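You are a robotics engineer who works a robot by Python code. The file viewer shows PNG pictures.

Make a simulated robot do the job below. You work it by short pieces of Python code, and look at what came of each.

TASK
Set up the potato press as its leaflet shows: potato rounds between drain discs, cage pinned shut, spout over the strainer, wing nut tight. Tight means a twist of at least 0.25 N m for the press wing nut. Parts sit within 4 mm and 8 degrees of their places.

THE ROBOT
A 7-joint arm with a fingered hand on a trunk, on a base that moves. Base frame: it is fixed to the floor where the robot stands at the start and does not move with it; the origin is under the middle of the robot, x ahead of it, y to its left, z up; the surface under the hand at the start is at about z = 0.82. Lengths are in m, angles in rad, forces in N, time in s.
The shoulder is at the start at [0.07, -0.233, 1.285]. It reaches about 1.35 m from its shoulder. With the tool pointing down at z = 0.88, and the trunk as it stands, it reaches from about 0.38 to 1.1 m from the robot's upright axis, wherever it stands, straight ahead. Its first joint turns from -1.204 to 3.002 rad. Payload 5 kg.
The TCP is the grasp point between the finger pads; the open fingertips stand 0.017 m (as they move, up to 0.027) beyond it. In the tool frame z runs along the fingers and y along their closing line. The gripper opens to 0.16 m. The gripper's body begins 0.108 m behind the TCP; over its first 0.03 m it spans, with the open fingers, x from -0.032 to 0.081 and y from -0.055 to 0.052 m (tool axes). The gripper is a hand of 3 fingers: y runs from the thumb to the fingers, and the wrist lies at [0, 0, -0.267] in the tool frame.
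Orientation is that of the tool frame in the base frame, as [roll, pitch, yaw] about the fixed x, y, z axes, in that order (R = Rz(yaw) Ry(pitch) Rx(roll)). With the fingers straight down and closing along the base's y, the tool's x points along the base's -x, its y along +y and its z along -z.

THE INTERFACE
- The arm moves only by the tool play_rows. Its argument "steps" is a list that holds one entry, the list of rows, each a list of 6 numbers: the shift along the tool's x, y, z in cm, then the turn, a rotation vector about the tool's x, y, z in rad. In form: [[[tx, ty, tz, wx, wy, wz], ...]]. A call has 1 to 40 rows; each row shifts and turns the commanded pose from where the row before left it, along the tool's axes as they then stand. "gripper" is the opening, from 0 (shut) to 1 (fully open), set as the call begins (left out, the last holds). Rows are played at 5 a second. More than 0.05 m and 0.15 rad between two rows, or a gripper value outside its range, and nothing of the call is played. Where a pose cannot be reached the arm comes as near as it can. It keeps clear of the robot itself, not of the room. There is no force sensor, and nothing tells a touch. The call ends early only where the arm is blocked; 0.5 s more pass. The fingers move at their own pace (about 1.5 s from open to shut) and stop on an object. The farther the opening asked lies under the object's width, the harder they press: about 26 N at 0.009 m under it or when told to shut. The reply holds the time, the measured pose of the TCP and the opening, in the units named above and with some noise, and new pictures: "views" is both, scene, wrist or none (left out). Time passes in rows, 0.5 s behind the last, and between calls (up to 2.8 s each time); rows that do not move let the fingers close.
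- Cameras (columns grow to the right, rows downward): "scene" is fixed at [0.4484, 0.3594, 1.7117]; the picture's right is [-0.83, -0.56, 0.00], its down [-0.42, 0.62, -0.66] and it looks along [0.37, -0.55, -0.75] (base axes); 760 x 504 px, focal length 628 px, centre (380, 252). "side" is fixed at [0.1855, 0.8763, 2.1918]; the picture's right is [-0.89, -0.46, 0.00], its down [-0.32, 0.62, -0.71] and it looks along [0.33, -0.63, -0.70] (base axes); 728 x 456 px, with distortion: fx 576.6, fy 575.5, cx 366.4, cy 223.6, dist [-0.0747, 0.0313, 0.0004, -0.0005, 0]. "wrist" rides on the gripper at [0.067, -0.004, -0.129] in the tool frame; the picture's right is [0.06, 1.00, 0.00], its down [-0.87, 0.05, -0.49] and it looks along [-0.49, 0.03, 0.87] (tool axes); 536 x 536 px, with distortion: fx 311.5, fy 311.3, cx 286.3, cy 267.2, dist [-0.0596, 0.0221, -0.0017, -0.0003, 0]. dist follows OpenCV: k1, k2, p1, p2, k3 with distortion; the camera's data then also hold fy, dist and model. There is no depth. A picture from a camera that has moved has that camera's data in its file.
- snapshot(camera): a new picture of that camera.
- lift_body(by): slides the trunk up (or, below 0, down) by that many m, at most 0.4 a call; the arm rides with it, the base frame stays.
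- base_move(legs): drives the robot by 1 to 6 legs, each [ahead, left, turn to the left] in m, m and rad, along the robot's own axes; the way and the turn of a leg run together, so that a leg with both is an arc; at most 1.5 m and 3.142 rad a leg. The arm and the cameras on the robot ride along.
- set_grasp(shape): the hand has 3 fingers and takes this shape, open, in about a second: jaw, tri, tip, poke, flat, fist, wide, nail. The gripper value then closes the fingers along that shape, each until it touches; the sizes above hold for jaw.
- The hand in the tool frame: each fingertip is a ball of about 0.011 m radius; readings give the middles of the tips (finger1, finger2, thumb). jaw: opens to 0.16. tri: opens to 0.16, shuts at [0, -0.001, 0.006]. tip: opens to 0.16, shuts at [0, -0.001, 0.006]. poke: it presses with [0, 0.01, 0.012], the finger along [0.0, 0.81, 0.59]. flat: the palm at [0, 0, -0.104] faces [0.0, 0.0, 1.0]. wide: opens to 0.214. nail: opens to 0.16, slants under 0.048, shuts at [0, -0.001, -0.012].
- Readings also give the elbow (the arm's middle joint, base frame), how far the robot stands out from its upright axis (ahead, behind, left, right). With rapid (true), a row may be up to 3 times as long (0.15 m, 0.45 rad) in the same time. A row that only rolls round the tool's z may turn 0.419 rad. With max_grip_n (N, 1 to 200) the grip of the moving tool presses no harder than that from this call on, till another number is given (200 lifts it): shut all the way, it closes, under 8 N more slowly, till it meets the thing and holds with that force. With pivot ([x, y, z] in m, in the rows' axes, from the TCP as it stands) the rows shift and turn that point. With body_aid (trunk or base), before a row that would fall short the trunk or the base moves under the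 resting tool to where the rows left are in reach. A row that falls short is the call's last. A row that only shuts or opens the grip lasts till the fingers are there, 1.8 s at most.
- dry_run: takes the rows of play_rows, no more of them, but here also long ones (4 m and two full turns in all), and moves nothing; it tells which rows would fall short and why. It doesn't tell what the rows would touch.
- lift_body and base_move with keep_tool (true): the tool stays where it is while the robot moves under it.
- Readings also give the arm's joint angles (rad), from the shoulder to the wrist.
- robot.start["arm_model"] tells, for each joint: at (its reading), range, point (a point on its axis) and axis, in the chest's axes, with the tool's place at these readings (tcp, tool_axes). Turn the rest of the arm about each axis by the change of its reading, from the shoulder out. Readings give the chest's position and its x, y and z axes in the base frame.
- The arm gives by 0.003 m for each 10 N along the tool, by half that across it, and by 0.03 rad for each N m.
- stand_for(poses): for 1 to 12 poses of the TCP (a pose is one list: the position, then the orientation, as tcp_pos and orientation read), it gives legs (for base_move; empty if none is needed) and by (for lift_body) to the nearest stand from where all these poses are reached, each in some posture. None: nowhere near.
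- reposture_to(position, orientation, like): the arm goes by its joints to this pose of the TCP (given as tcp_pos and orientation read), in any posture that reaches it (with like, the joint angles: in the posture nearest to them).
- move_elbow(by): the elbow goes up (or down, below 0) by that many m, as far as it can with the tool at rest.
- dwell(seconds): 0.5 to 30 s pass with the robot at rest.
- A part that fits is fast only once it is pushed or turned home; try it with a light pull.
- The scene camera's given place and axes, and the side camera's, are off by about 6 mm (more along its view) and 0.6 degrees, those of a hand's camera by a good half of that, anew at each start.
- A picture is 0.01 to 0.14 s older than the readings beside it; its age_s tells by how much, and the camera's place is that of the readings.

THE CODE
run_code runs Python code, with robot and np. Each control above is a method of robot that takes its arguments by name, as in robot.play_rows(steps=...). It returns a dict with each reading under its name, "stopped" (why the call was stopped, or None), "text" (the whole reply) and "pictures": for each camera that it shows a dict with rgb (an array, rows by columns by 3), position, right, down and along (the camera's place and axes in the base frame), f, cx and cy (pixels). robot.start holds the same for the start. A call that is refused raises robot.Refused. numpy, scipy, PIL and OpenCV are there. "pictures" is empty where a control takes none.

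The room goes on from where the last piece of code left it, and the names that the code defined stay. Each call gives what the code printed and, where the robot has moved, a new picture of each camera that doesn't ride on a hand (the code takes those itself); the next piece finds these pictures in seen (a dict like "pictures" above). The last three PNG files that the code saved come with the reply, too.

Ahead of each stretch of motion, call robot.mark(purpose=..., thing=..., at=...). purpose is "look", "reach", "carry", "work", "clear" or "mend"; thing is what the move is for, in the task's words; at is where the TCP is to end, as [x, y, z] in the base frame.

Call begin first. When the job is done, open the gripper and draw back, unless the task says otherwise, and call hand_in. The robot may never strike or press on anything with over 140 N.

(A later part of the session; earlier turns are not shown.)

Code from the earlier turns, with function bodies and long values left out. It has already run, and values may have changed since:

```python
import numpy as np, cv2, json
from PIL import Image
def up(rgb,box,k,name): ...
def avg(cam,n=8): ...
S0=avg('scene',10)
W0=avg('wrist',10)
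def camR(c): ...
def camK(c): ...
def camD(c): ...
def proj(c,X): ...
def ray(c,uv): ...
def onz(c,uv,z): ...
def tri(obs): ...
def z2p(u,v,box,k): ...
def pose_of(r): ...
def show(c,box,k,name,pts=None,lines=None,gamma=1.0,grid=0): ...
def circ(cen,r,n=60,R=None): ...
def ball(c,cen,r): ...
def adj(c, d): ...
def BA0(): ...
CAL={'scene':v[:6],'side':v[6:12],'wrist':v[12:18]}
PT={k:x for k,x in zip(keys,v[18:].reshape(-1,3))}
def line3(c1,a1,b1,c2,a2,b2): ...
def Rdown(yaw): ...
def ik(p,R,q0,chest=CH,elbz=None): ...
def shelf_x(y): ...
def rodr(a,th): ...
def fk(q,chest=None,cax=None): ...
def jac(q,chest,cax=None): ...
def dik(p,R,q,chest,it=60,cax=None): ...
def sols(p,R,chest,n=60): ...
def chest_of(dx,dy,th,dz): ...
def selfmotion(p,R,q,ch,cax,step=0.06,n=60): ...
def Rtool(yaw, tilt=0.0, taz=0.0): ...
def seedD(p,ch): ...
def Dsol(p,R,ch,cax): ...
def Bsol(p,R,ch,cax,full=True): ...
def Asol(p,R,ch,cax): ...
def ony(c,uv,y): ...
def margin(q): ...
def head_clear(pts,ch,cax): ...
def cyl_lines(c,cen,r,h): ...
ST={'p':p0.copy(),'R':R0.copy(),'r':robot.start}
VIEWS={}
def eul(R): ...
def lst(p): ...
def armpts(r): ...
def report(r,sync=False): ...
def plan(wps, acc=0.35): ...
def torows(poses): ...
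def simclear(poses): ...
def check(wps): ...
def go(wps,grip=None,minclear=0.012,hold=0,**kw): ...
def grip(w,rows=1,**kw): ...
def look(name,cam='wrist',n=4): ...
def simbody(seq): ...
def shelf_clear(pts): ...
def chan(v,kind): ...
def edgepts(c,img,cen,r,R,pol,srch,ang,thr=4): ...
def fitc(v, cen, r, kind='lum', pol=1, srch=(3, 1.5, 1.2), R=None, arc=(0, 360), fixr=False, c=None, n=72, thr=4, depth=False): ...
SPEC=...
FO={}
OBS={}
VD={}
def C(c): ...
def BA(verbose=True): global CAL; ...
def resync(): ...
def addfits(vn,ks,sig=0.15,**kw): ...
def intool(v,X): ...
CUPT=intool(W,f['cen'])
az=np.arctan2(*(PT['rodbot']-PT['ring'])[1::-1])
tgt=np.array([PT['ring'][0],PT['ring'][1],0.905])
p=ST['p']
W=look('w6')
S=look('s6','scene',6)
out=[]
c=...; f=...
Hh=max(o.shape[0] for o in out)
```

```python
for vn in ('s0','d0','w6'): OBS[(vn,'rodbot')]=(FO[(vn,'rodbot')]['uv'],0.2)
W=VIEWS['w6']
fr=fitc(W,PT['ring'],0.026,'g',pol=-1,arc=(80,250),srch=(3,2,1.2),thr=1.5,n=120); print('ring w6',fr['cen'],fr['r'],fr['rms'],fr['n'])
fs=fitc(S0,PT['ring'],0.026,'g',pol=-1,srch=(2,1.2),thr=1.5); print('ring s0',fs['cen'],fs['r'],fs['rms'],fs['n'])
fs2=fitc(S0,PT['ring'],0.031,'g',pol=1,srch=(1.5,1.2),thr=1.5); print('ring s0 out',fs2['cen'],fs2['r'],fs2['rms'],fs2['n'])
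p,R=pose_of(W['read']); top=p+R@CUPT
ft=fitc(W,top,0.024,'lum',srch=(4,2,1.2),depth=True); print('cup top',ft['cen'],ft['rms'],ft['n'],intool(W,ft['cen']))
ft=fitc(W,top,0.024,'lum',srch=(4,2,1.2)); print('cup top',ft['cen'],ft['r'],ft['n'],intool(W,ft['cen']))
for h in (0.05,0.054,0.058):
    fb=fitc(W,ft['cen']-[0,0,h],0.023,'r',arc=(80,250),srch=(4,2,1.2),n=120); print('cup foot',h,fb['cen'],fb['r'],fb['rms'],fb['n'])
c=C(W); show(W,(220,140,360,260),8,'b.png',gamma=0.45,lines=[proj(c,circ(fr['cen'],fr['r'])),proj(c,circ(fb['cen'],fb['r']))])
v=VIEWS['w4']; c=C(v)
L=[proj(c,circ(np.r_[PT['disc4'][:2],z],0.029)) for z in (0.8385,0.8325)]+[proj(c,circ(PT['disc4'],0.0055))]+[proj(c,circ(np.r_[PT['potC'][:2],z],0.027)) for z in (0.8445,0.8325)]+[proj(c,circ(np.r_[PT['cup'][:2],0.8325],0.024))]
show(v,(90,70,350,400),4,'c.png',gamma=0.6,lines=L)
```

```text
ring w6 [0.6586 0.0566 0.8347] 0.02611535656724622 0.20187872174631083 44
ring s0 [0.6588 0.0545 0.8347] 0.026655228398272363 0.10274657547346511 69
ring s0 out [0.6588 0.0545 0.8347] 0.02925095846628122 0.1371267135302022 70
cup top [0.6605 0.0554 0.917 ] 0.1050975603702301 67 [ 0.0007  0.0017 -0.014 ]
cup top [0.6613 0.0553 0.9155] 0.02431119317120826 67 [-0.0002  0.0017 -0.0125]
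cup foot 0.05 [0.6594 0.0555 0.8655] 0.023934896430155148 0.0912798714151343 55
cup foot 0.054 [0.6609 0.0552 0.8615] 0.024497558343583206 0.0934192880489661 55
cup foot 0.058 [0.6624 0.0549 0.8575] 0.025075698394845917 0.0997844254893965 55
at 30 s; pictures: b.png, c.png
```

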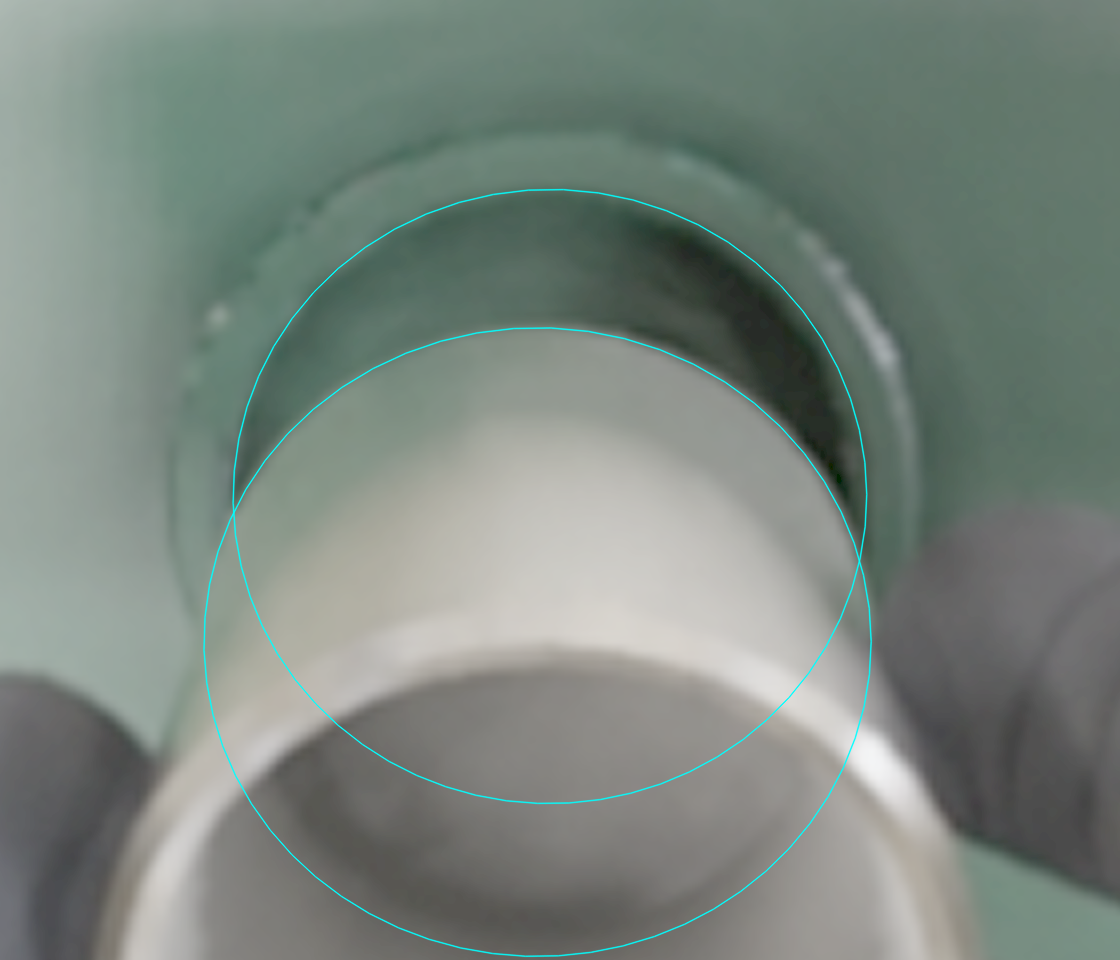

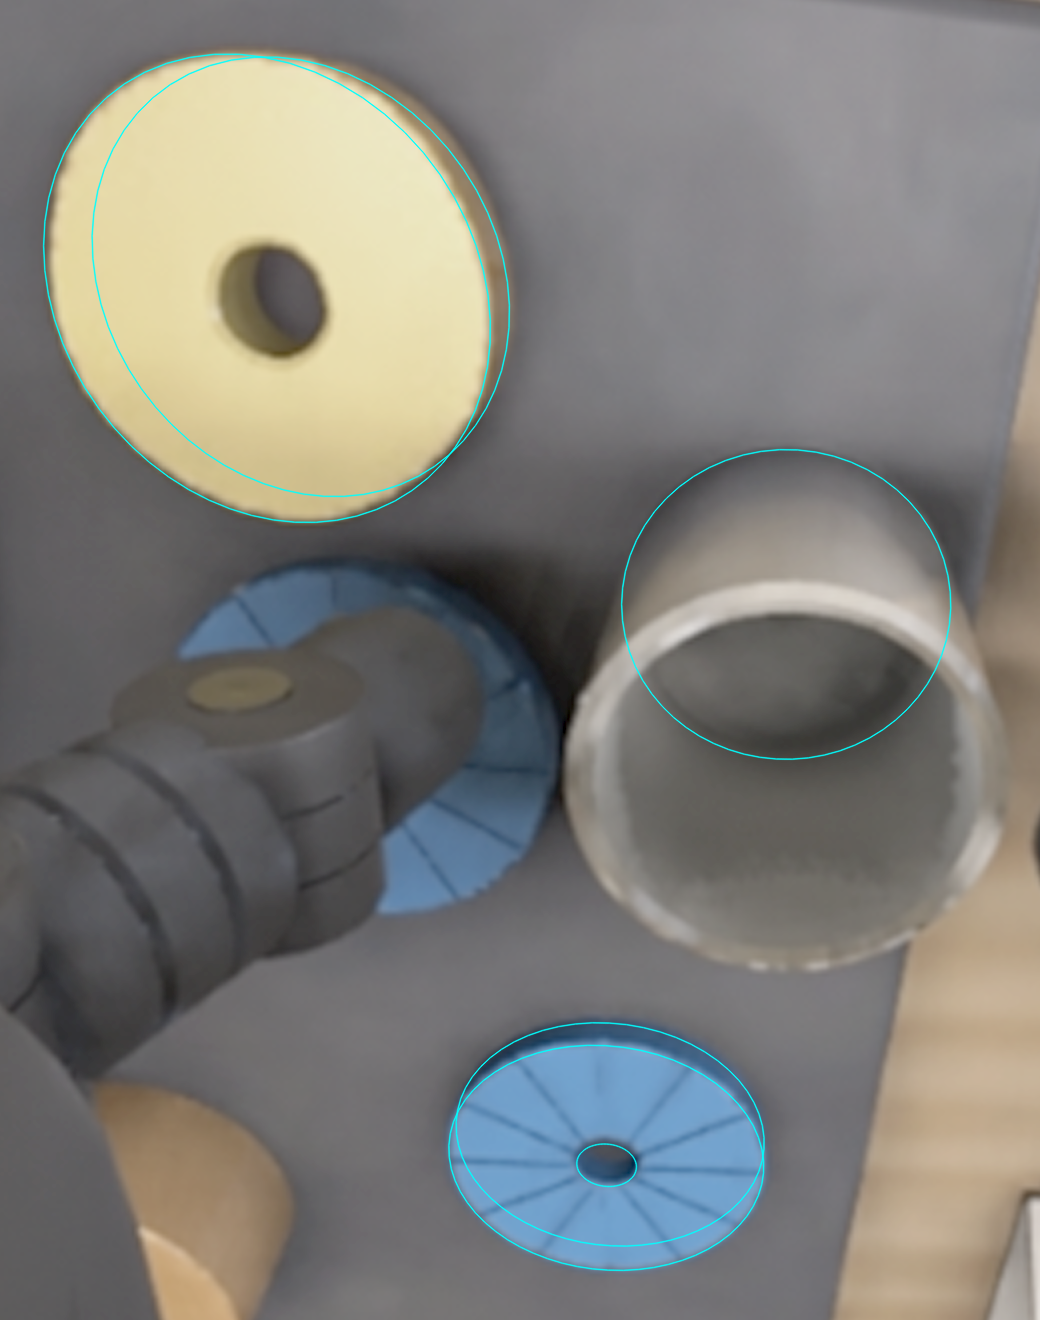

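```python
OBS[('w6','ring')]=(fr['uv'],0.4); OBS[('s0','ring')]=(fs['uv'],0.2)
BA(['ring','rodbot','rodtop','bc1','bc3','cup'])
c=C(VIEWS['w6'])
for z in (0.830,0.835): print(z,onz(c,[z2p(305,219,(0,0),2),z2p(866,273,(0,0),2),z2p(357,728,(0,0),2),z2p(726,752,(0,0),2)],z), onz(C(S0),[z2p(1195,775,(250,320),6),z2p(640,210,(250,320),6),z2p(116,597,(250,320),6)],z))
v=S0;c=C(v)
show(v,(350,430,420,490),14,'a.png',gamma=0.7,lines=[proj(c,circ(PT['ring'],0.026,)),proj(c,circ(PT['ring']-[0,0,0.004],0.026)),proj(c,circ(PT['ring']-[0,0,0.004],0.030))])
```

```text
cost 33.9 n 155 {'scene': array([-2.3,  2.2, 18.9, -4.5, -6.3, -2.9]), 'side': array([-1.3,  1.5, -2. ,  2.5,  1.6, -2.4]), 'wrist': array([ 0.8,  1.9,  0.3,  3.2,  1.5, -1.5])} sd wrist [0.8 0.8 1.1 1.8 1.8 1.7]
ring [0.6568 0.057  0.8407] [1.1 1.  2.4]
rodbot [0.7347 0.0358 0.9091] [1.1 1.  1.6]
rodtop [0.7347 0.0358 1.0508] [1.1 1.  1.8]
bc1 [ 0.7898 -0.0654  0.8326] [2.2 2.7 4.8]
bc3 [ 0.5892 -0.013   0.8326] [1.4 2.4 4.8]
cup [ 0.7397 -0.2213  0.886 ] [0.9 0.8 1.2]
{'w0': [0.0, 0.0, -0.3, -0.7, 0.3, 0.1], 'w1': [-0.4, 0.3, 0.6, 0.6, -0.5, 0.5], 'w2': [-0.1, -0.2, -0.0, 0.5, -0.3, -0.1], 'w3': [0.3, -0.2, -0.1, 0.3, 0.5, -0.4], 'w4': [-0.0, 0.1, -0.2, -0.2, 0.0, -0.0], 'w6': [0.1, 0.1, 0.1, -0.1, 0.0, -0.1]}
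0.83 [[ 0.5888 -0.0134  0.83  ]
 [ 0.6324  0.1517  0.83  ]
 [ 0.7927 -0.0692  0.83  ]
 [ 0.8372  0.0982  0.83  ]] [[ 0.5894 -0.0142  0.83  ]
 [ 0.7908 -0.0668  0.83  ]
 [ 0.8333  0.0963  0.83  ]]
0.835 [[ 0.5889 -0.0114  0.835 ]
 [ 0.6315  0.1496  0.835 ]
 [ 0.7879 -0.0659  0.835 ]
 [ 0.8312  0.0974  0.835 ]] [[ 0.5886 -0.0121  0.835 ]
 [ 0.7889 -0.0644  0.835 ]
 [ 0.8311  0.0977  0.835 ]]
at 30 s; pictures: a.png
```

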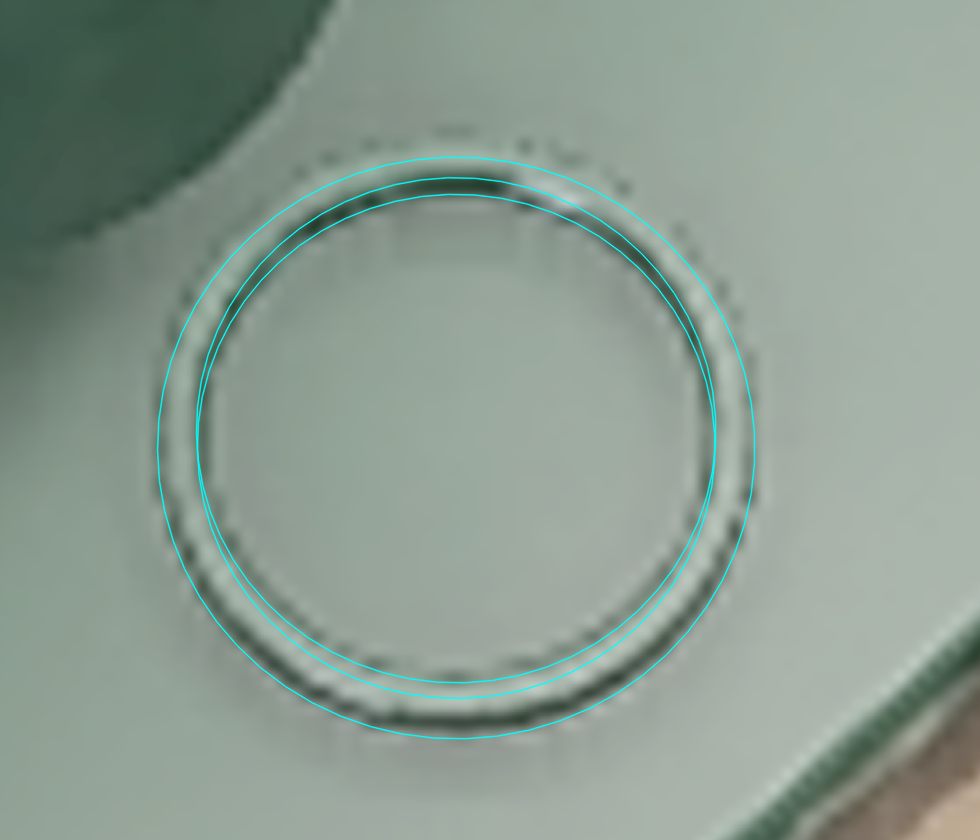

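```python
d=np.array([-0.0038,0.0017,-0.0255]); p=ST['p']; R=ST['R']
robot.mark(purpose='carry',thing='cup',at=lst(p+d))
go([(p+[d[0],d[1],-0.012],R,0.008,0.004),(p+d,R,0.005)]); resync()
W=look('w7'); p,R=pose_of(W['read']); c=C(W)
ft=fitc(W,p+R@CUPT,0.024,'lum',srch=(4,2,1.2)); print('cup top',ft['cen'],ft['r'],ft['n'],intool(W,ft['cen']))
show(W,(200,130,380,330),5,'a.png',gamma=0.45)
S=look('s7','scene',6); show(S,(320,390,450,504),8,'b.png',gamma=0.6)
```

```text
5 rows; clear (np.float64(0.098), np.float64(0.098), array([ 2.39, -0.12, -1.66,  1.87, -1.08,  0.7 ,  2.03]), np.float64(0.0))
t 31.7 tcp [0.6561 0.0551 0.8795] err mm [ 0.9 -1.   0.5] rot [-1. -0.  3.] w 0.039 stop None
   q [2.389, -0.12, -1.662, 1.871, -1.089, 0.702, 2.026] elb [0.521, -0.3524, 1.3475] chest z 0.9448 shelf 0.097 tips [[0.015, 0.0303, 0.0058], [-0.0144, 0.0288, 0.0062], [-0.0004, -0.0309, 0.005]]
cup top [0.6549 0.0586 0.892 ] 0.024017249239371832 70 [ 0.002   0.0031 -0.0125]
at 32 s; pictures: scene, side, a.png, b.png
```

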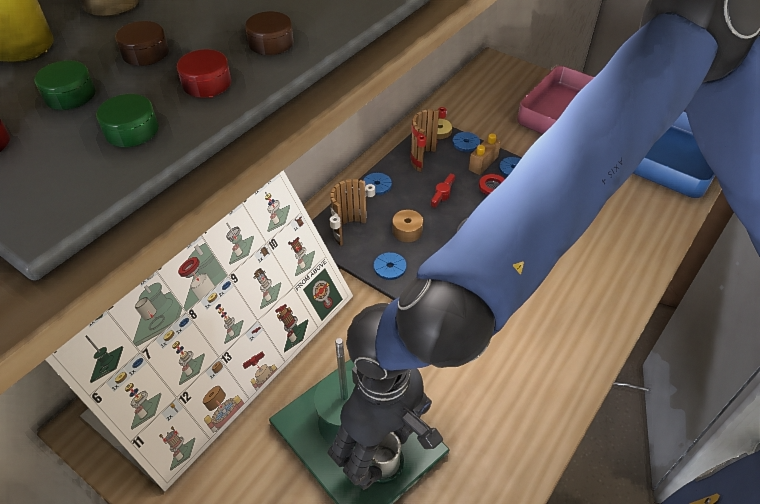

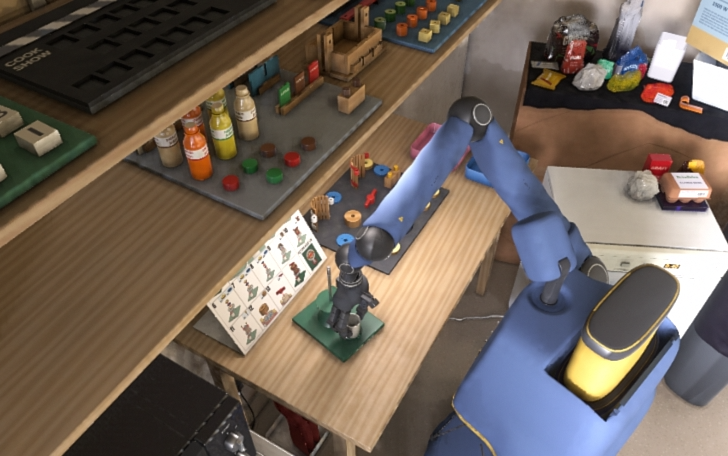

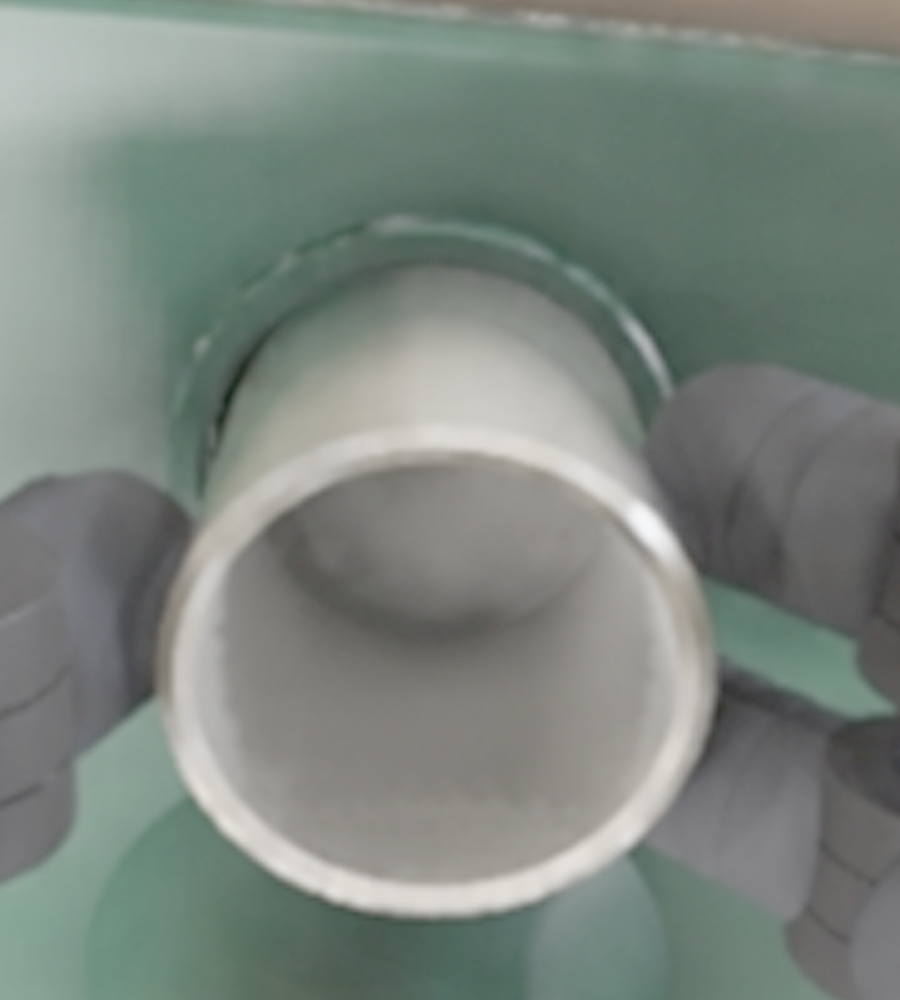

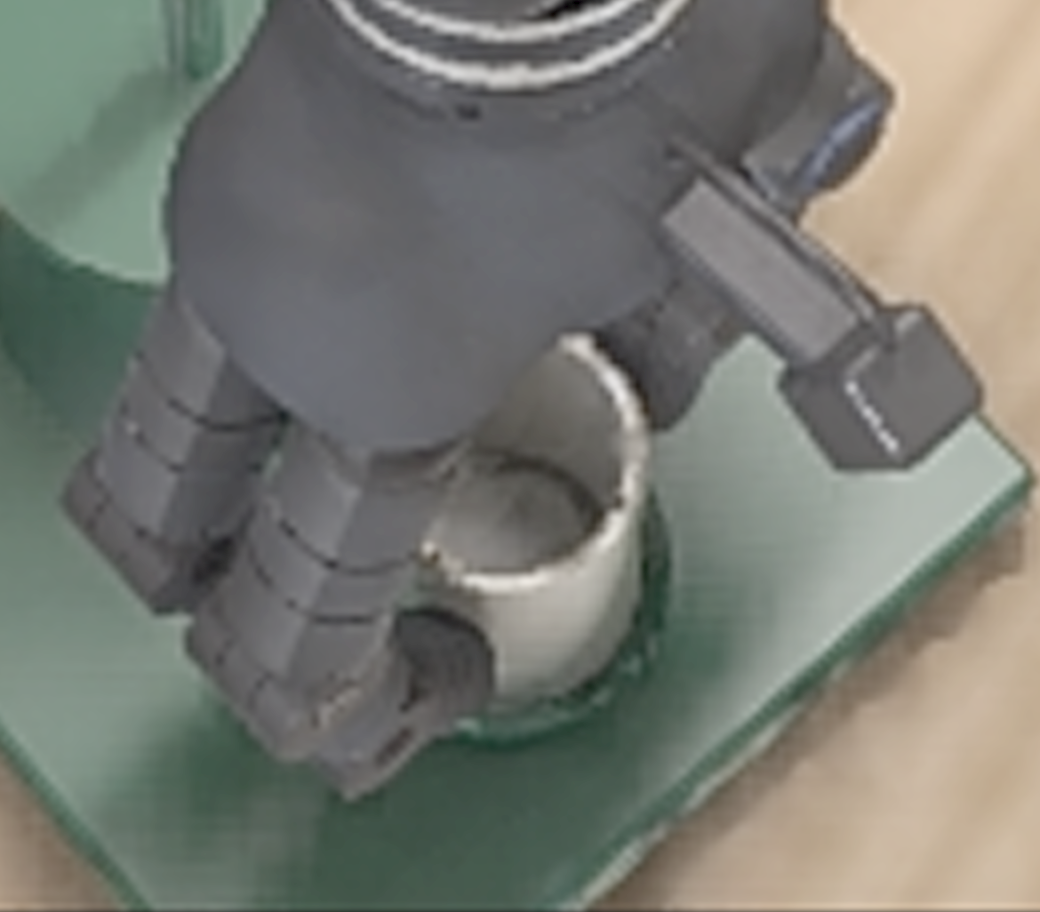

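```python
for vn in ('w5','w6','w7'):
    v=VIEWS[vn]; p,R=pose_of(v['read'])
    ft=fitc(v,p+R@CUPT,0.0241,'lum',srch=(4,2,1.2),depth=True); 
    fi=fitc(v,ft['cen'],0.021,'lum',pol=-1,srch=(3,2,1.2))
    print(vn,ft['cen'],intool(v,ft['cen']),round(ft['rms'],2),ft['n'],'inner',intool(v,fi['cen']),fi['r'],fi['n'])
ims=[show(VIEWS[vn],(200,130,380,330),4,None,gamma=0.5,grid=20) for vn in ('w6','w7')]
Image.fromarray(np.hstack(ims)).save('a.png')
c=C(VIEWS['w7']); top=np.r_[PT['ring'][:2],0.890]
show(VIEWS['w7'],(200,130,380,330),5,'b.png',gamma=0.45,lines=[proj(c,circ(PT['ring'],0.026)),proj(c,circ(PT['ring'],0.030)),proj(c,circ(top,0.024))])
c=C(VIEWS['s7']); show(VIEWS['s7'],(350,420,420,490),12,'c.png',gamma=0.6,lines=[proj(c,circ(PT['ring'],0.026)),proj(c,circ(PT['ring'],0.030)),proj(c,circ(top,0.024))])
```

```text
w5 [ 0.7396 -0.2207  0.886 ] [-0.0005  0.0018 -0.0122] 0.11 62 inner [-0.0005  0.0018 -0.0122] 0.020898884735671155 45
w6 [0.661  0.0555 0.9164] [ 0.0003  0.0018 -0.0134] 0.11 67 inner [ 0.0004  0.0018 -0.0134] 0.02084660841061612 60
w7 [0.6551 0.0586 0.8916] [ 0.0017  0.0031 -0.0121] 0.19 70 inner [ 0.0018  0.0031 -0.0121] 0.02086741939905853 59
at 32 s; pictures: a.png, b.png, c.png
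```

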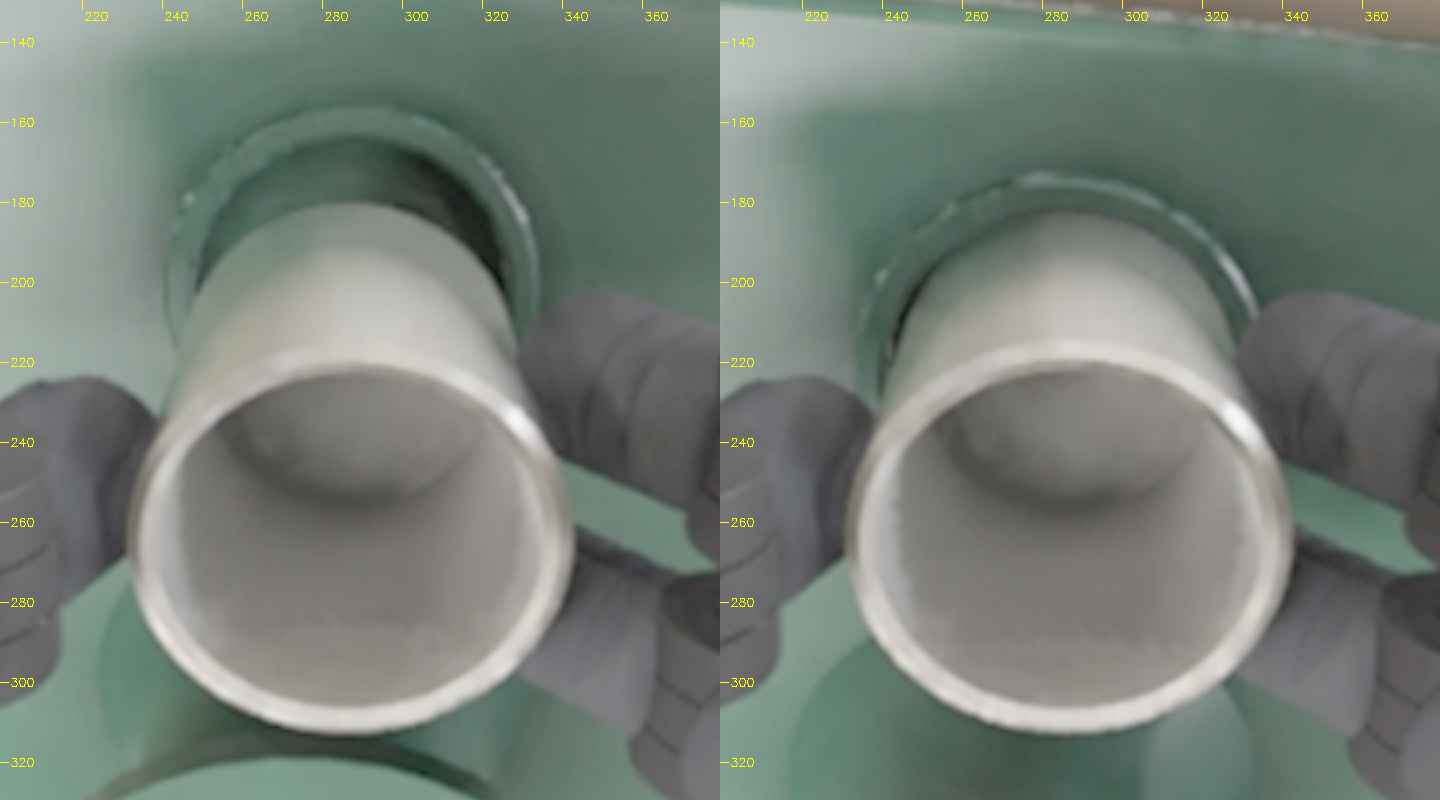

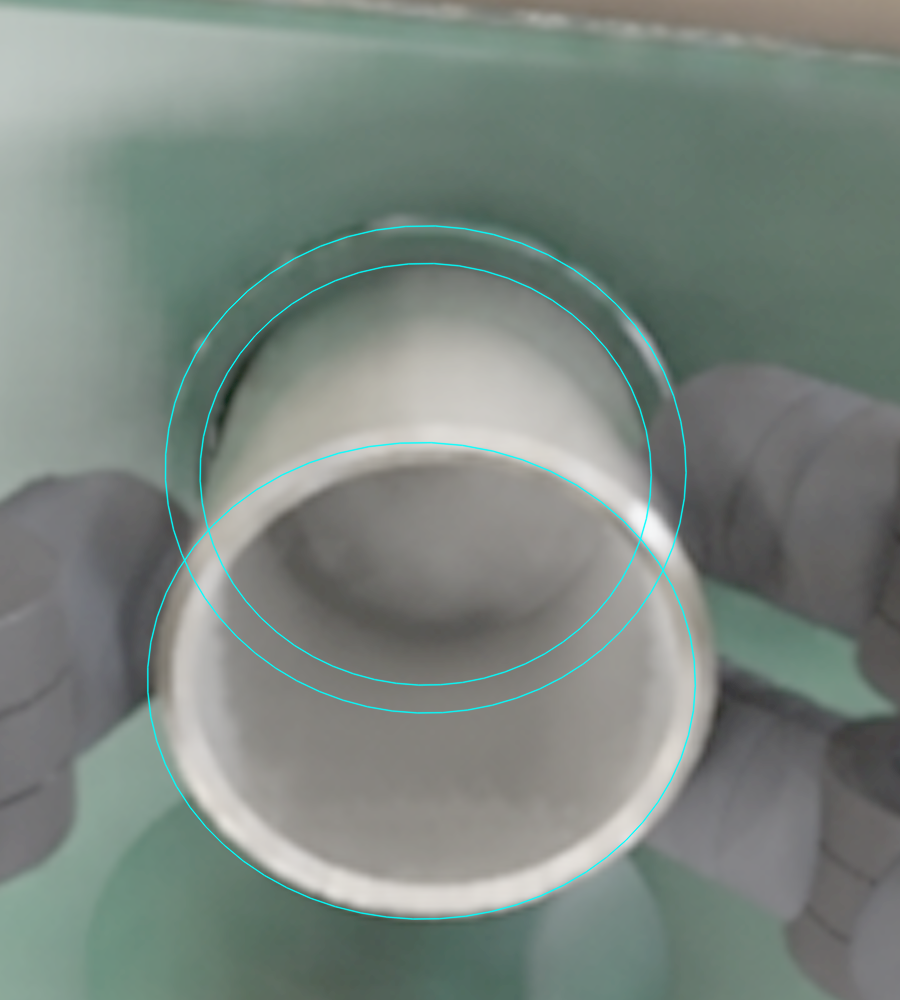

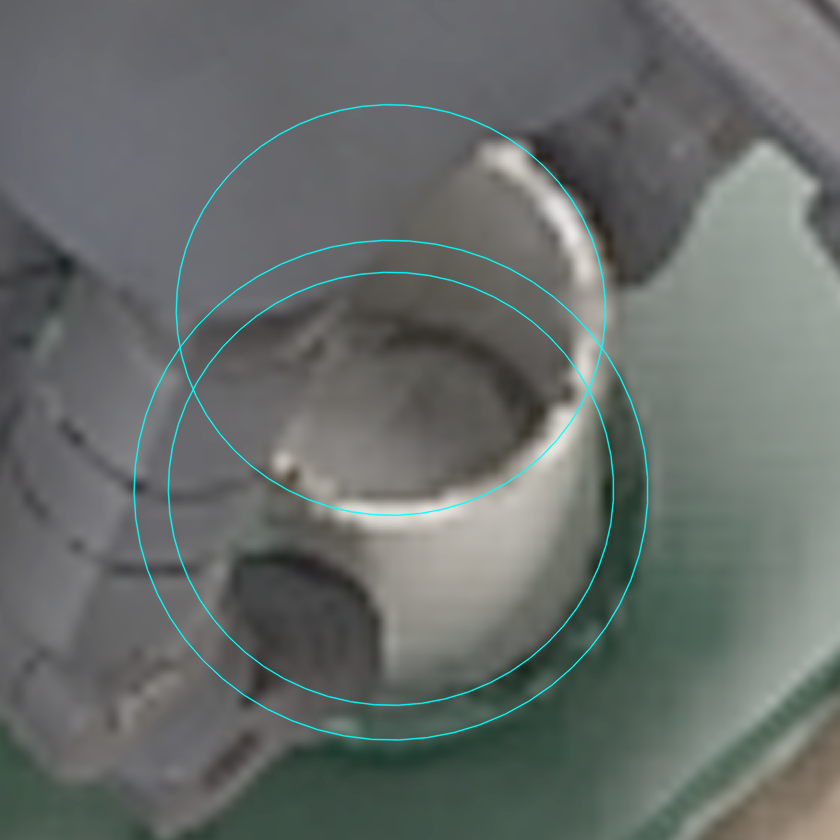

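```python
p=ST['p'].copy(); R=ST['R'].copy()
robot.mark(purpose='clear',thing='cup',at=lst(p+[0,0,0.05]))
grip(0.062)
W=look('w8'); ft=fitc(W,np.r_[PT['ring'][:2],0.89],0.0241,'lum',srch=(5,2,1.2),depth=True); print('cup top',ft['cen'],ft['n'],ft['rms'])
show(W,(200,130,380,330),5,'b.png',gamma=0.45)
tgt=np.array([PT['strainer'][0],PT['strainer'][1],0.895])
robot.mark(purpose='reach',thing='strainer',at=lst(tgt))
go([(p+[0,0,0.06],R,0.02,0.025),([0.645,-0.1,0.945],Rtool(-0.3),0.04,0.08),(tgt+[-0.01,0.03,0.035],Rtool(-0.48),0.045,0.04),(tgt,Rtool(-0.5),0.02)]); resync()
W=look('w9'); S=look('s9','scene',6); show(W,(0,0,536,536),2,'a.png',lines=[proj(C(W),circ(PT['strainer'],0.028))])
c=C(S); show(S,(350,420,420,490),12,'c.png',gamma=0.6,lines=[proj(c,circ(PT['ring'],0.030)),proj(c,circ(np.r_[PT['ring'][:2],0.89],0.024))])
```

```text
t 32.9 tcp [0.6557 0.0557 0.879 ] err mm [ 0.3 -0.2 -0.1] rot [-1. -0.  4.] w 0.0609 stop None
   q [2.388, -0.12, -1.662, 1.871, -1.089, 0.7, 2.028] elb [0.5227, -0.353, 1.3463] chest z 0.9448 shelf 0.098 tips [[0.0146, 0.0409, 0.0062], [-0.0149, 0.0408, 0.0061], [-0.0001, -0.0434, 0.0046]]
cup top [0.6564 0.0571 0.8909] 65 0.10512223483580868
21 rows; clear (np.float64(0.093), np.float64(0.093), array([ 2.41,  0.52, -2.21,  1.74, -1.29,  0.66,  1.24]), np.float64(0.0))
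t 37.5 tcp [ 0.786  -0.5278  0.8924] err mm [-2.8 -1.  -2.6] rot [ 6.  4. -2.] w 0.061 stop None
   q [2.442, 0.504, -2.26, 1.752, -1.248, 0.689, 1.258] elb [0.3681, -0.6718, 1.3139] chest z 0.944 shelf 0.12 tips [[0.0146, 0.0409, 0.0062], [-0.0149, 0.0408, 0.0061], [-0.0001, -0.0434, 0.0046]]
at 38 s; pictures: scene, side, b.png, a.png, c.png
```

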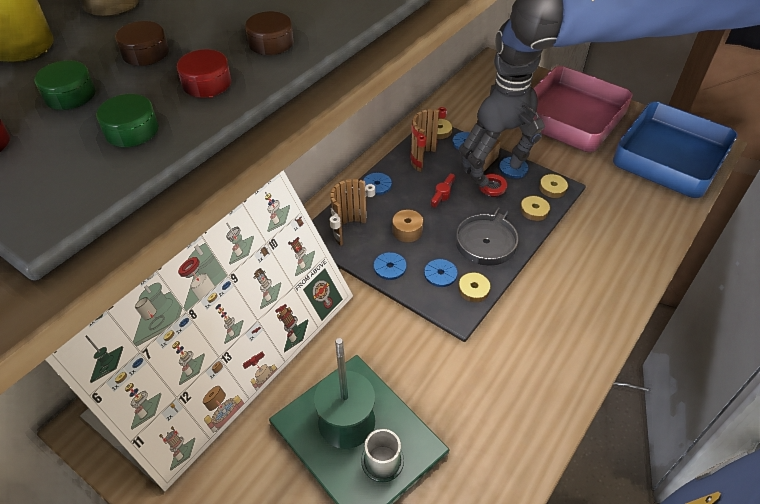

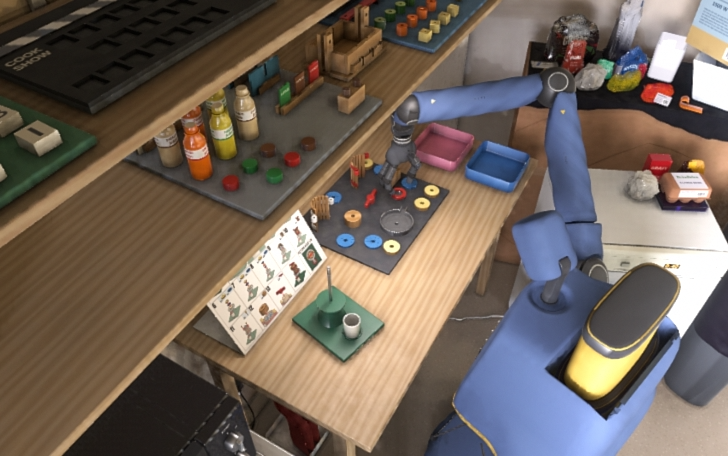

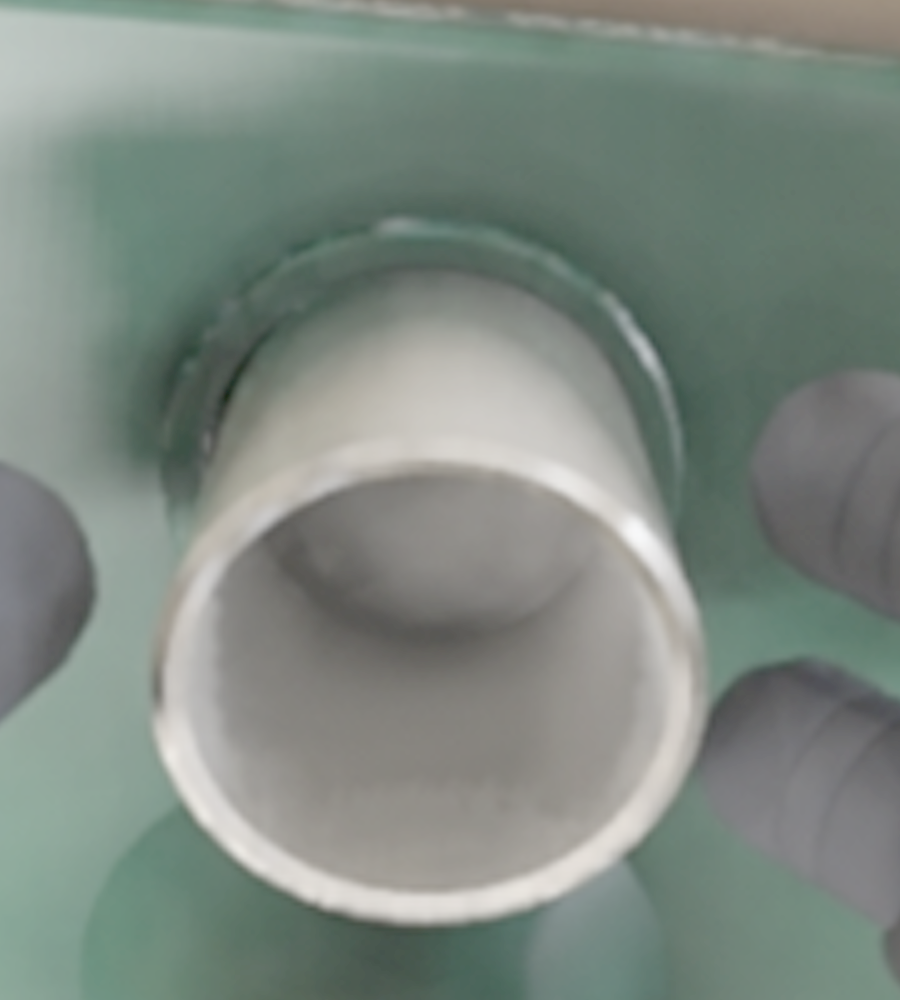

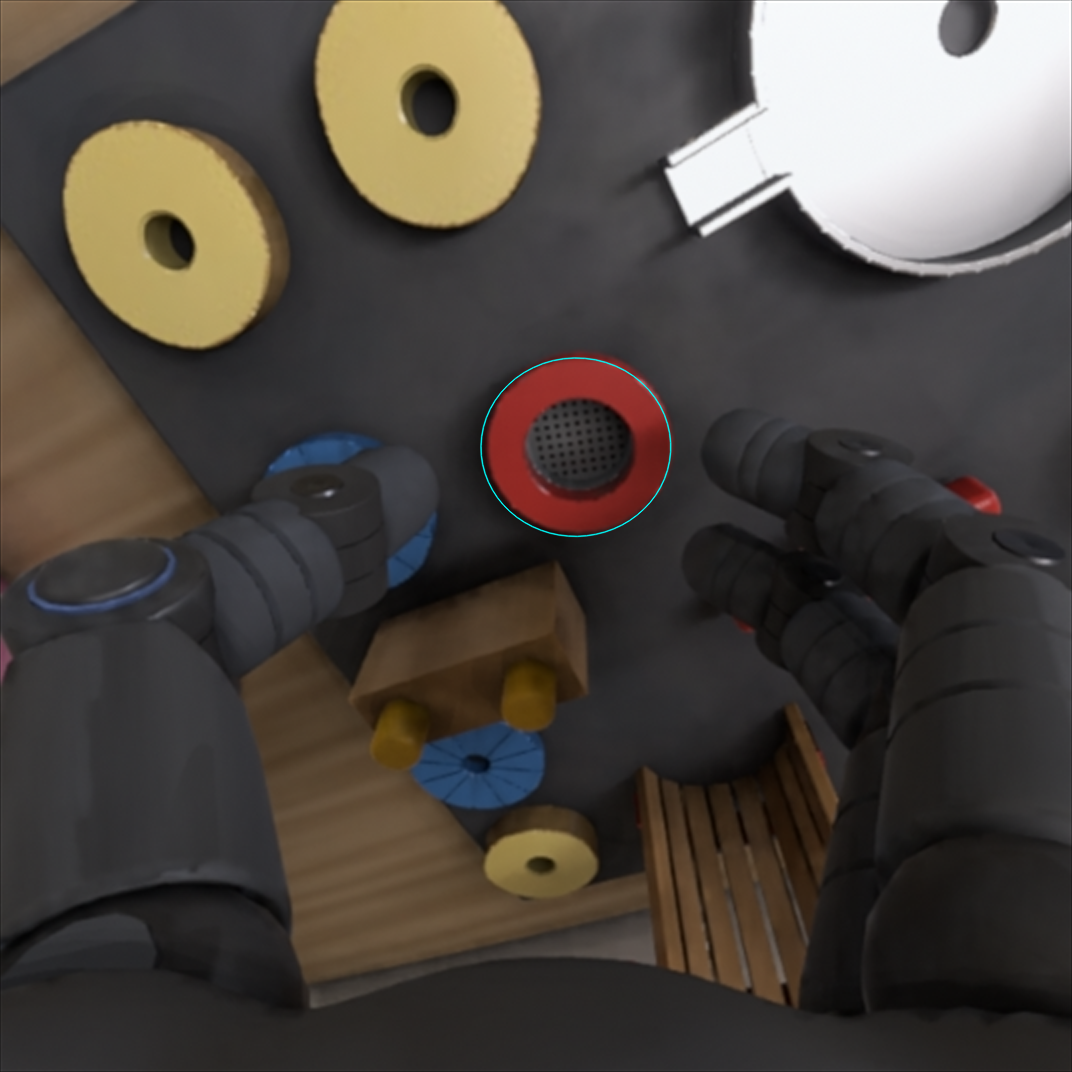

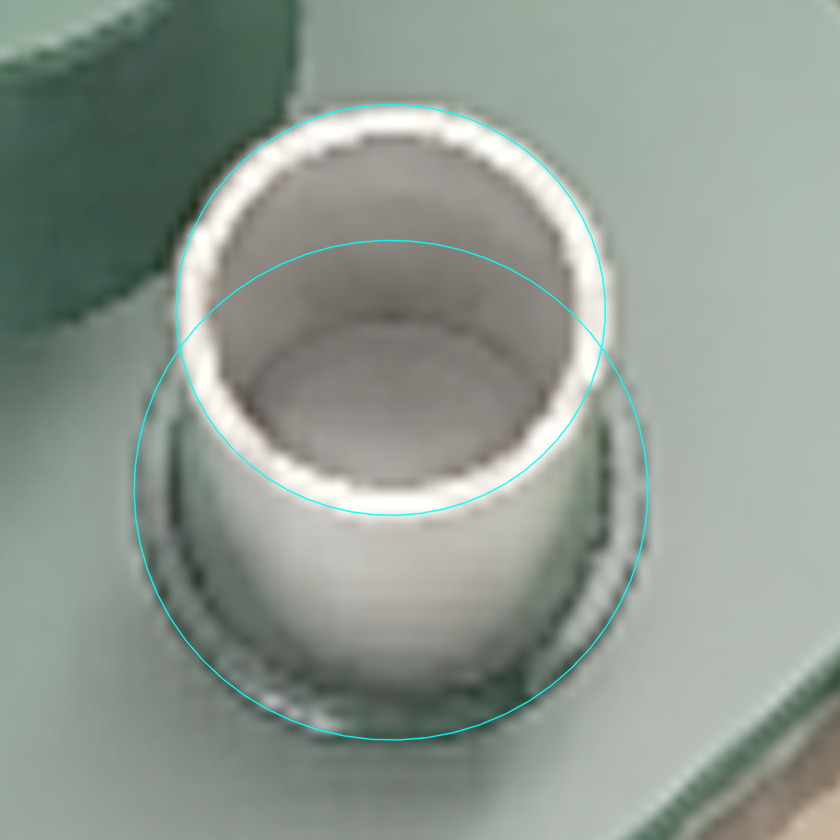

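```python
SPEC['strainer']=(0.027,'red')
L=addfits('w9',['potA','potB','potD','disc2'],0.3)
W=VIEWS['w9']
for vn in ('w9','s0','w0'):
    f=fitc(VIEWS[vn],PT['strainer'],0.016,'red',pol=-1,srch=(4,2,1.2)); g=fitc(VIEWS[vn],PT['strainer'],0.027,'red',pol=1,srch=(4,2,1.2)); print(vn,f['cen'],f['r'],f['n'],g['cen'],g['r'],g['n'])
    if vn=='w9': L+=[proj(C(W),circ(f['cen'],f['r'])),proj(C(W),circ(g['cen'],g['r']))]
show(W,(220,160,360,290),7,'a.png',gamma=0.6,lines=L)
show(S0,(470,165,520,205),20,'b.png',gamma=0.6,lines=[proj(C(S0),circ(PT['strainer']+[0,0,dz],rr)) for dz,rr in ((0,0.027),(-0.008,0.027),(-0.0175,0.018))])
show(W0,(200,275,255,330),16,'c.png',gamma=0.6)
```

```text
w9 potA [-1.2  0.4  0. ] 26.92 0.25 46
w9 potB [-1.2  0.7  0. ] 26.92 0.32 36
w9 potD [-1.3  1.6  0. ] 26.81 0.2 67
w9 disc2 [-0.7  0.8  0. ] 29.12 0.1 45
w9 [ 0.7889 -0.5256  0.8498] 0.0161770346040824 67 [ 0.7886 -0.5255  0.8498] 0.027430473848551646 58
s0 [ 0.7898 -0.5271  0.8498] 0.015353016797585476 72 [ 0.7898 -0.5273  0.8498] 0.027318340446049652 50
w0 [ 0.7898 -0.5265  0.8498] 0.015088147647572388 72 [ 0.7902 -0.5267  0.8498] 0.027551783680675616 56
at 38 s; pictures: a.png, b.png, c.png
```

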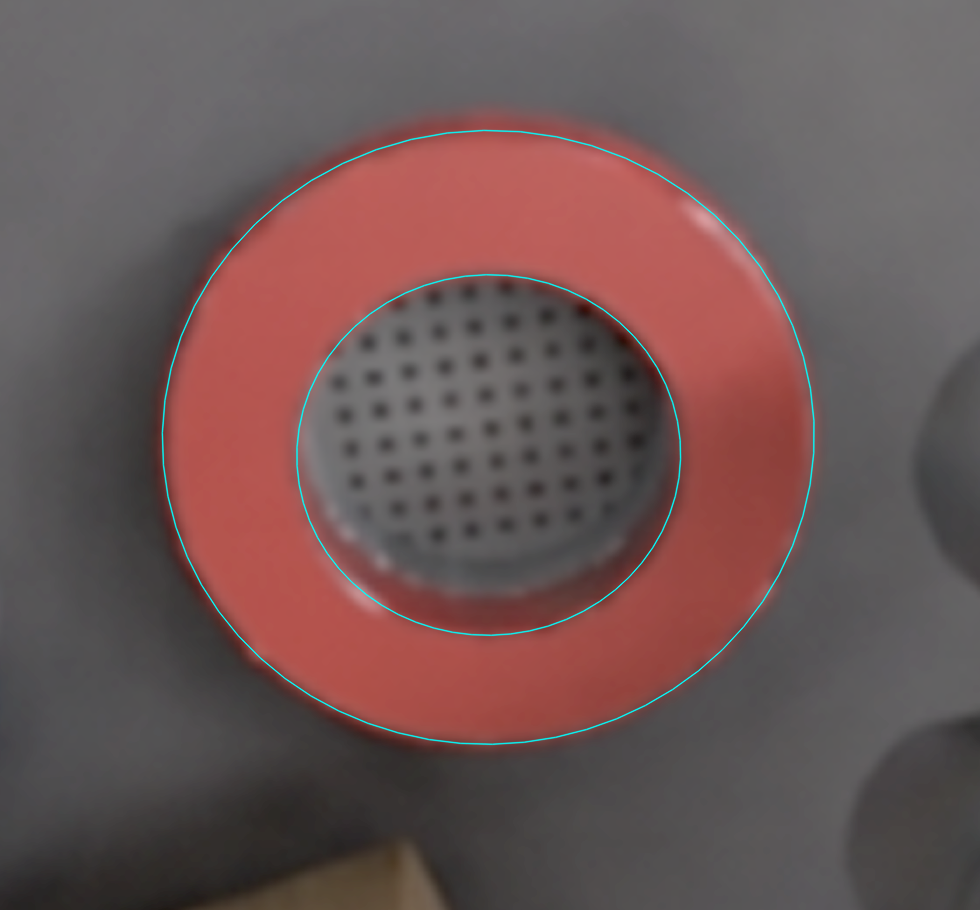

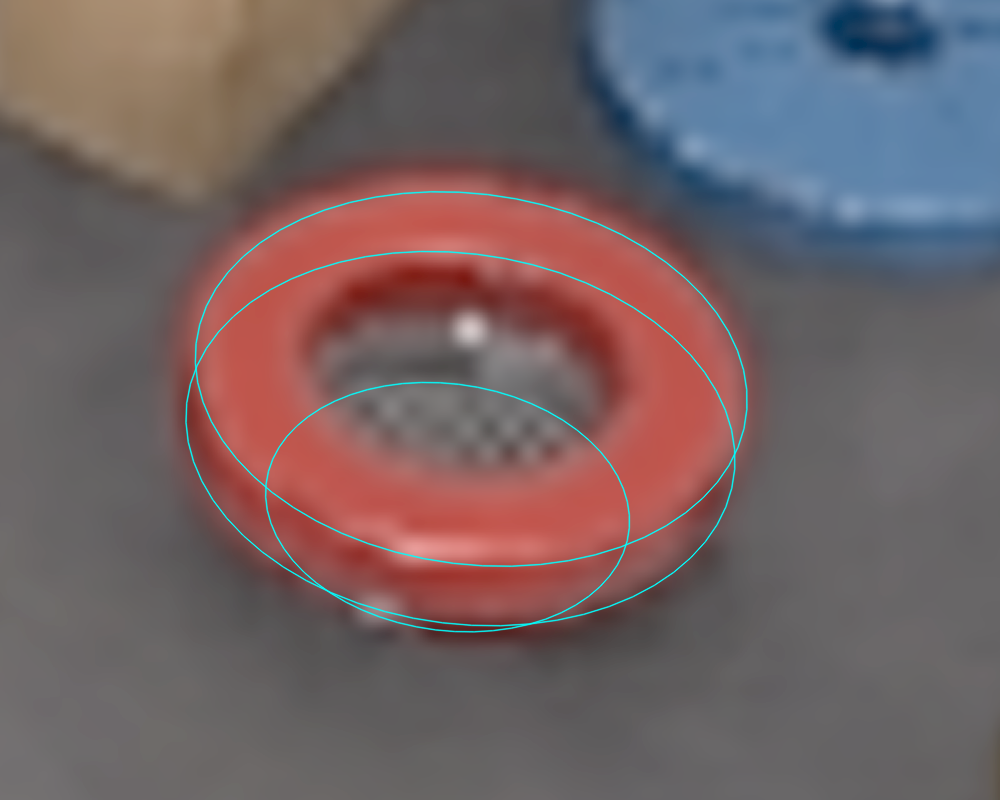

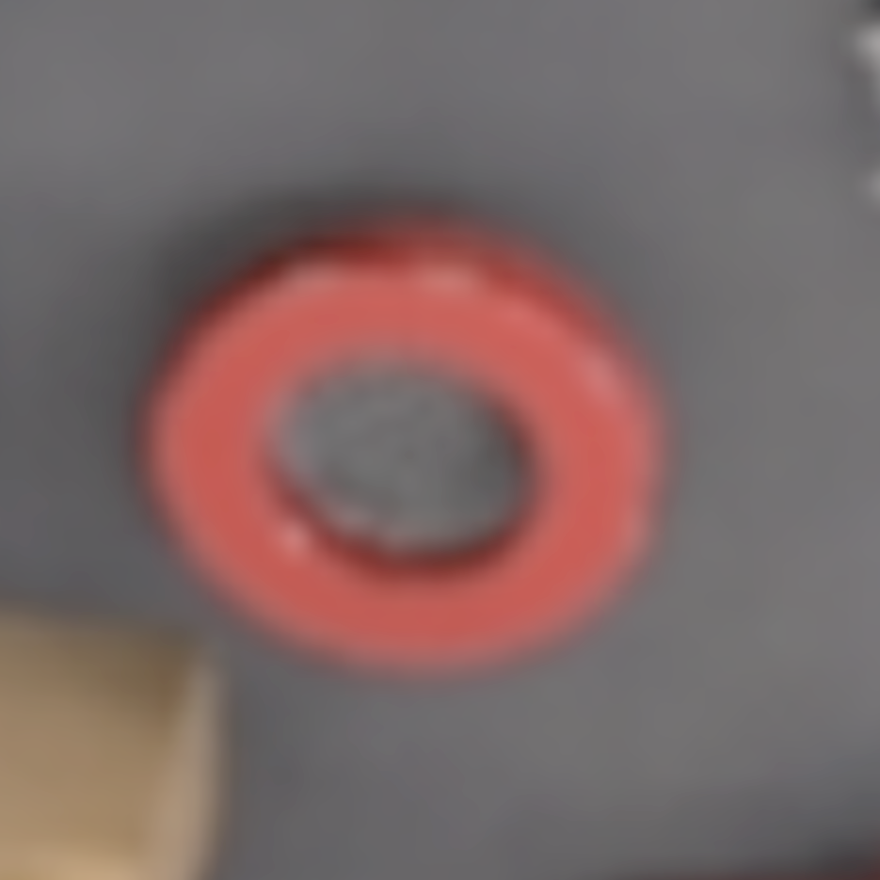

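```python
for vn in ('w9','s0','w0'):
    OBS[(vn,'strainer')]=(fitc(VIEWS[vn],PT['strainer'],0.0275,'red',pol=1,srch=(3,2,1.2))['uv'],0.35)
BA(['strainer','ring','rodtop','potA','potD','disc2','tray'])
def toolpose(v):
    # the tool's pose as the adjusted camera of this view implies it
    p,R=pose_of(v['read']); d=VD.get(id(v))
    if d is None: return p,R
    a=adj(v,CAL['wrist']); b=C(v); dR=camR(b).T@camR(a)
    return b['position']+dR@(p-a['position']),dR@R
def sync(v=None):
    # take the commanded position to be the measured one (at rest, in free air)
    ST['p']=(pose_of(ST['r'])[0] if v is None else toolpose(v)[0]).copy()
def intool(v,X):
    p,R=toolpose(v); return (np.array(X)-p)@R
W=VIEWS['w9']; print(toolpose(W)[0],ST['p']); sync(W)
R=Rtool(-0.5); tgt=np.r_[PT['strainer'][:2],0.8515]-R[:,1]*0.0015
robot.mark(purpose='reach',thing='strainer',at=lst(tgt))
go([(tgt+[0,0,0.02],R,0.015,0.01),(tgt,R,0.01)])
grip(0.036,max_grip_n=8)
W=look('w10'); f=fitc(W,PT['strainer'],0.0162,'red',pol=-1,srch=(4,2,1.2)); print(f['cen'],f['r'],f['n'],intool(W,f['cen'])); STRT=intool(W,f['cen'])
show(W,(140,140,440,400),4,'a.png',gamma=0.6)
```

```text
cost 35.3 n 165 {'scene': array([-2.8,  2. , 19.3, -4.8, -5.9, -2.4]), 'side': array([-1.9,  1.1, -1.3,  2.2,  1.9, -1.9]), 'wrist': array([ 1. ,  1.9,  0.4,  2.5,  2.1, -0.6])} sd wrist [0.8 0.8 1.1 1.6 1.7 1.5]
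strainer [ 0.7888 -0.5255  0.8512] [1.  0.8 1.5]
ring [0.657  0.0572 0.8411] [1.1 1.  2.4]
rodtop [0.7348 0.0359 1.0509] [1.1 1.  1.8]
potA [ 0.6916 -0.6001  0.8446] [0.9 0.8 1.2]
potD [ 0.9724 -0.6305  0.8446] [1.4 1.  1.2]
disc2 [ 0.9042 -0.6274  0.8385] [1.2 1.  1.3]
tray [ 0.7338 -0.397   0.8358] [1.2 1.1 1.8]
{'w0': [0.1, -0.1, -0.2, -0.2, 0.6, -0.3], 'w1': [-0.3, 0.2, 0.6, 0.7, -0.3, 0.4], 'w2': [0.0, -0.2, 0.0, 0.5, -0.2, -0.1], 'w3': [0.4, -0.3, -0.3, 0.4, 0.5, -0.4], 'w4': [0.1, 0.1, -0.5, -0.1, 0.1, -0.1], 'w6': [-0.0, 0.1, 0.1, -0.2, -0.1, -0.1], 'w9': [-0.1, 0.3, 0.3, -0.8, -0.3, 0.8]}
[ 0.7864 -0.5281  0.8923] [ 0.7881 -0.5271  0.8943]
5 rows; clear (np.float64(0.126), np.float64(0.126), array([ 2.4 ,  0.52, -2.26,  1.78, -1.21,  0.63,  1.3 ]), np.float64(0.0))
t 39.1 tcp [ 0.7891 -0.5269  0.8523] err mm [ 1.  -0.1  0.8] rot [-1. -1. -2.] w 0.061 stop None
   q [2.398, 0.513, -2.26, 1.785, -1.208, 0.628, 1.302] elb [0.3855, -0.6842, 1.3013] chest z 0.944 shelf 0.148 tips [[0.0146, 0.0409, 0.0062], [-0.0149, 0.0408, 0.0061], [-0.0001, -0.0434, 0.0046]]
t 40.2 tcp [ 0.7889 -0.527   0.8523] err mm [ 0.8 -0.2  0.8] rot [-1. -1. -2.] w 0.0465 stop None
   q [2.398, 0.513, -2.26, 1.787, -1.208, 0.628, 1.302] elb [0.3855, -0.6842, 1.3013] chest z 0.944 shelf 0.148 tips [[0.0152, 0.0342, 0.0053], [-0.0142, 0.0329, 0.0059], [0.0001, -0.0341, 0.0032]]
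[ 0.7892 -0.5248  0.8512] 0.016050961501200063 58 [0.0008 0.0021 0.0011]
at 40 s; pictures: scene, side, a.png
```

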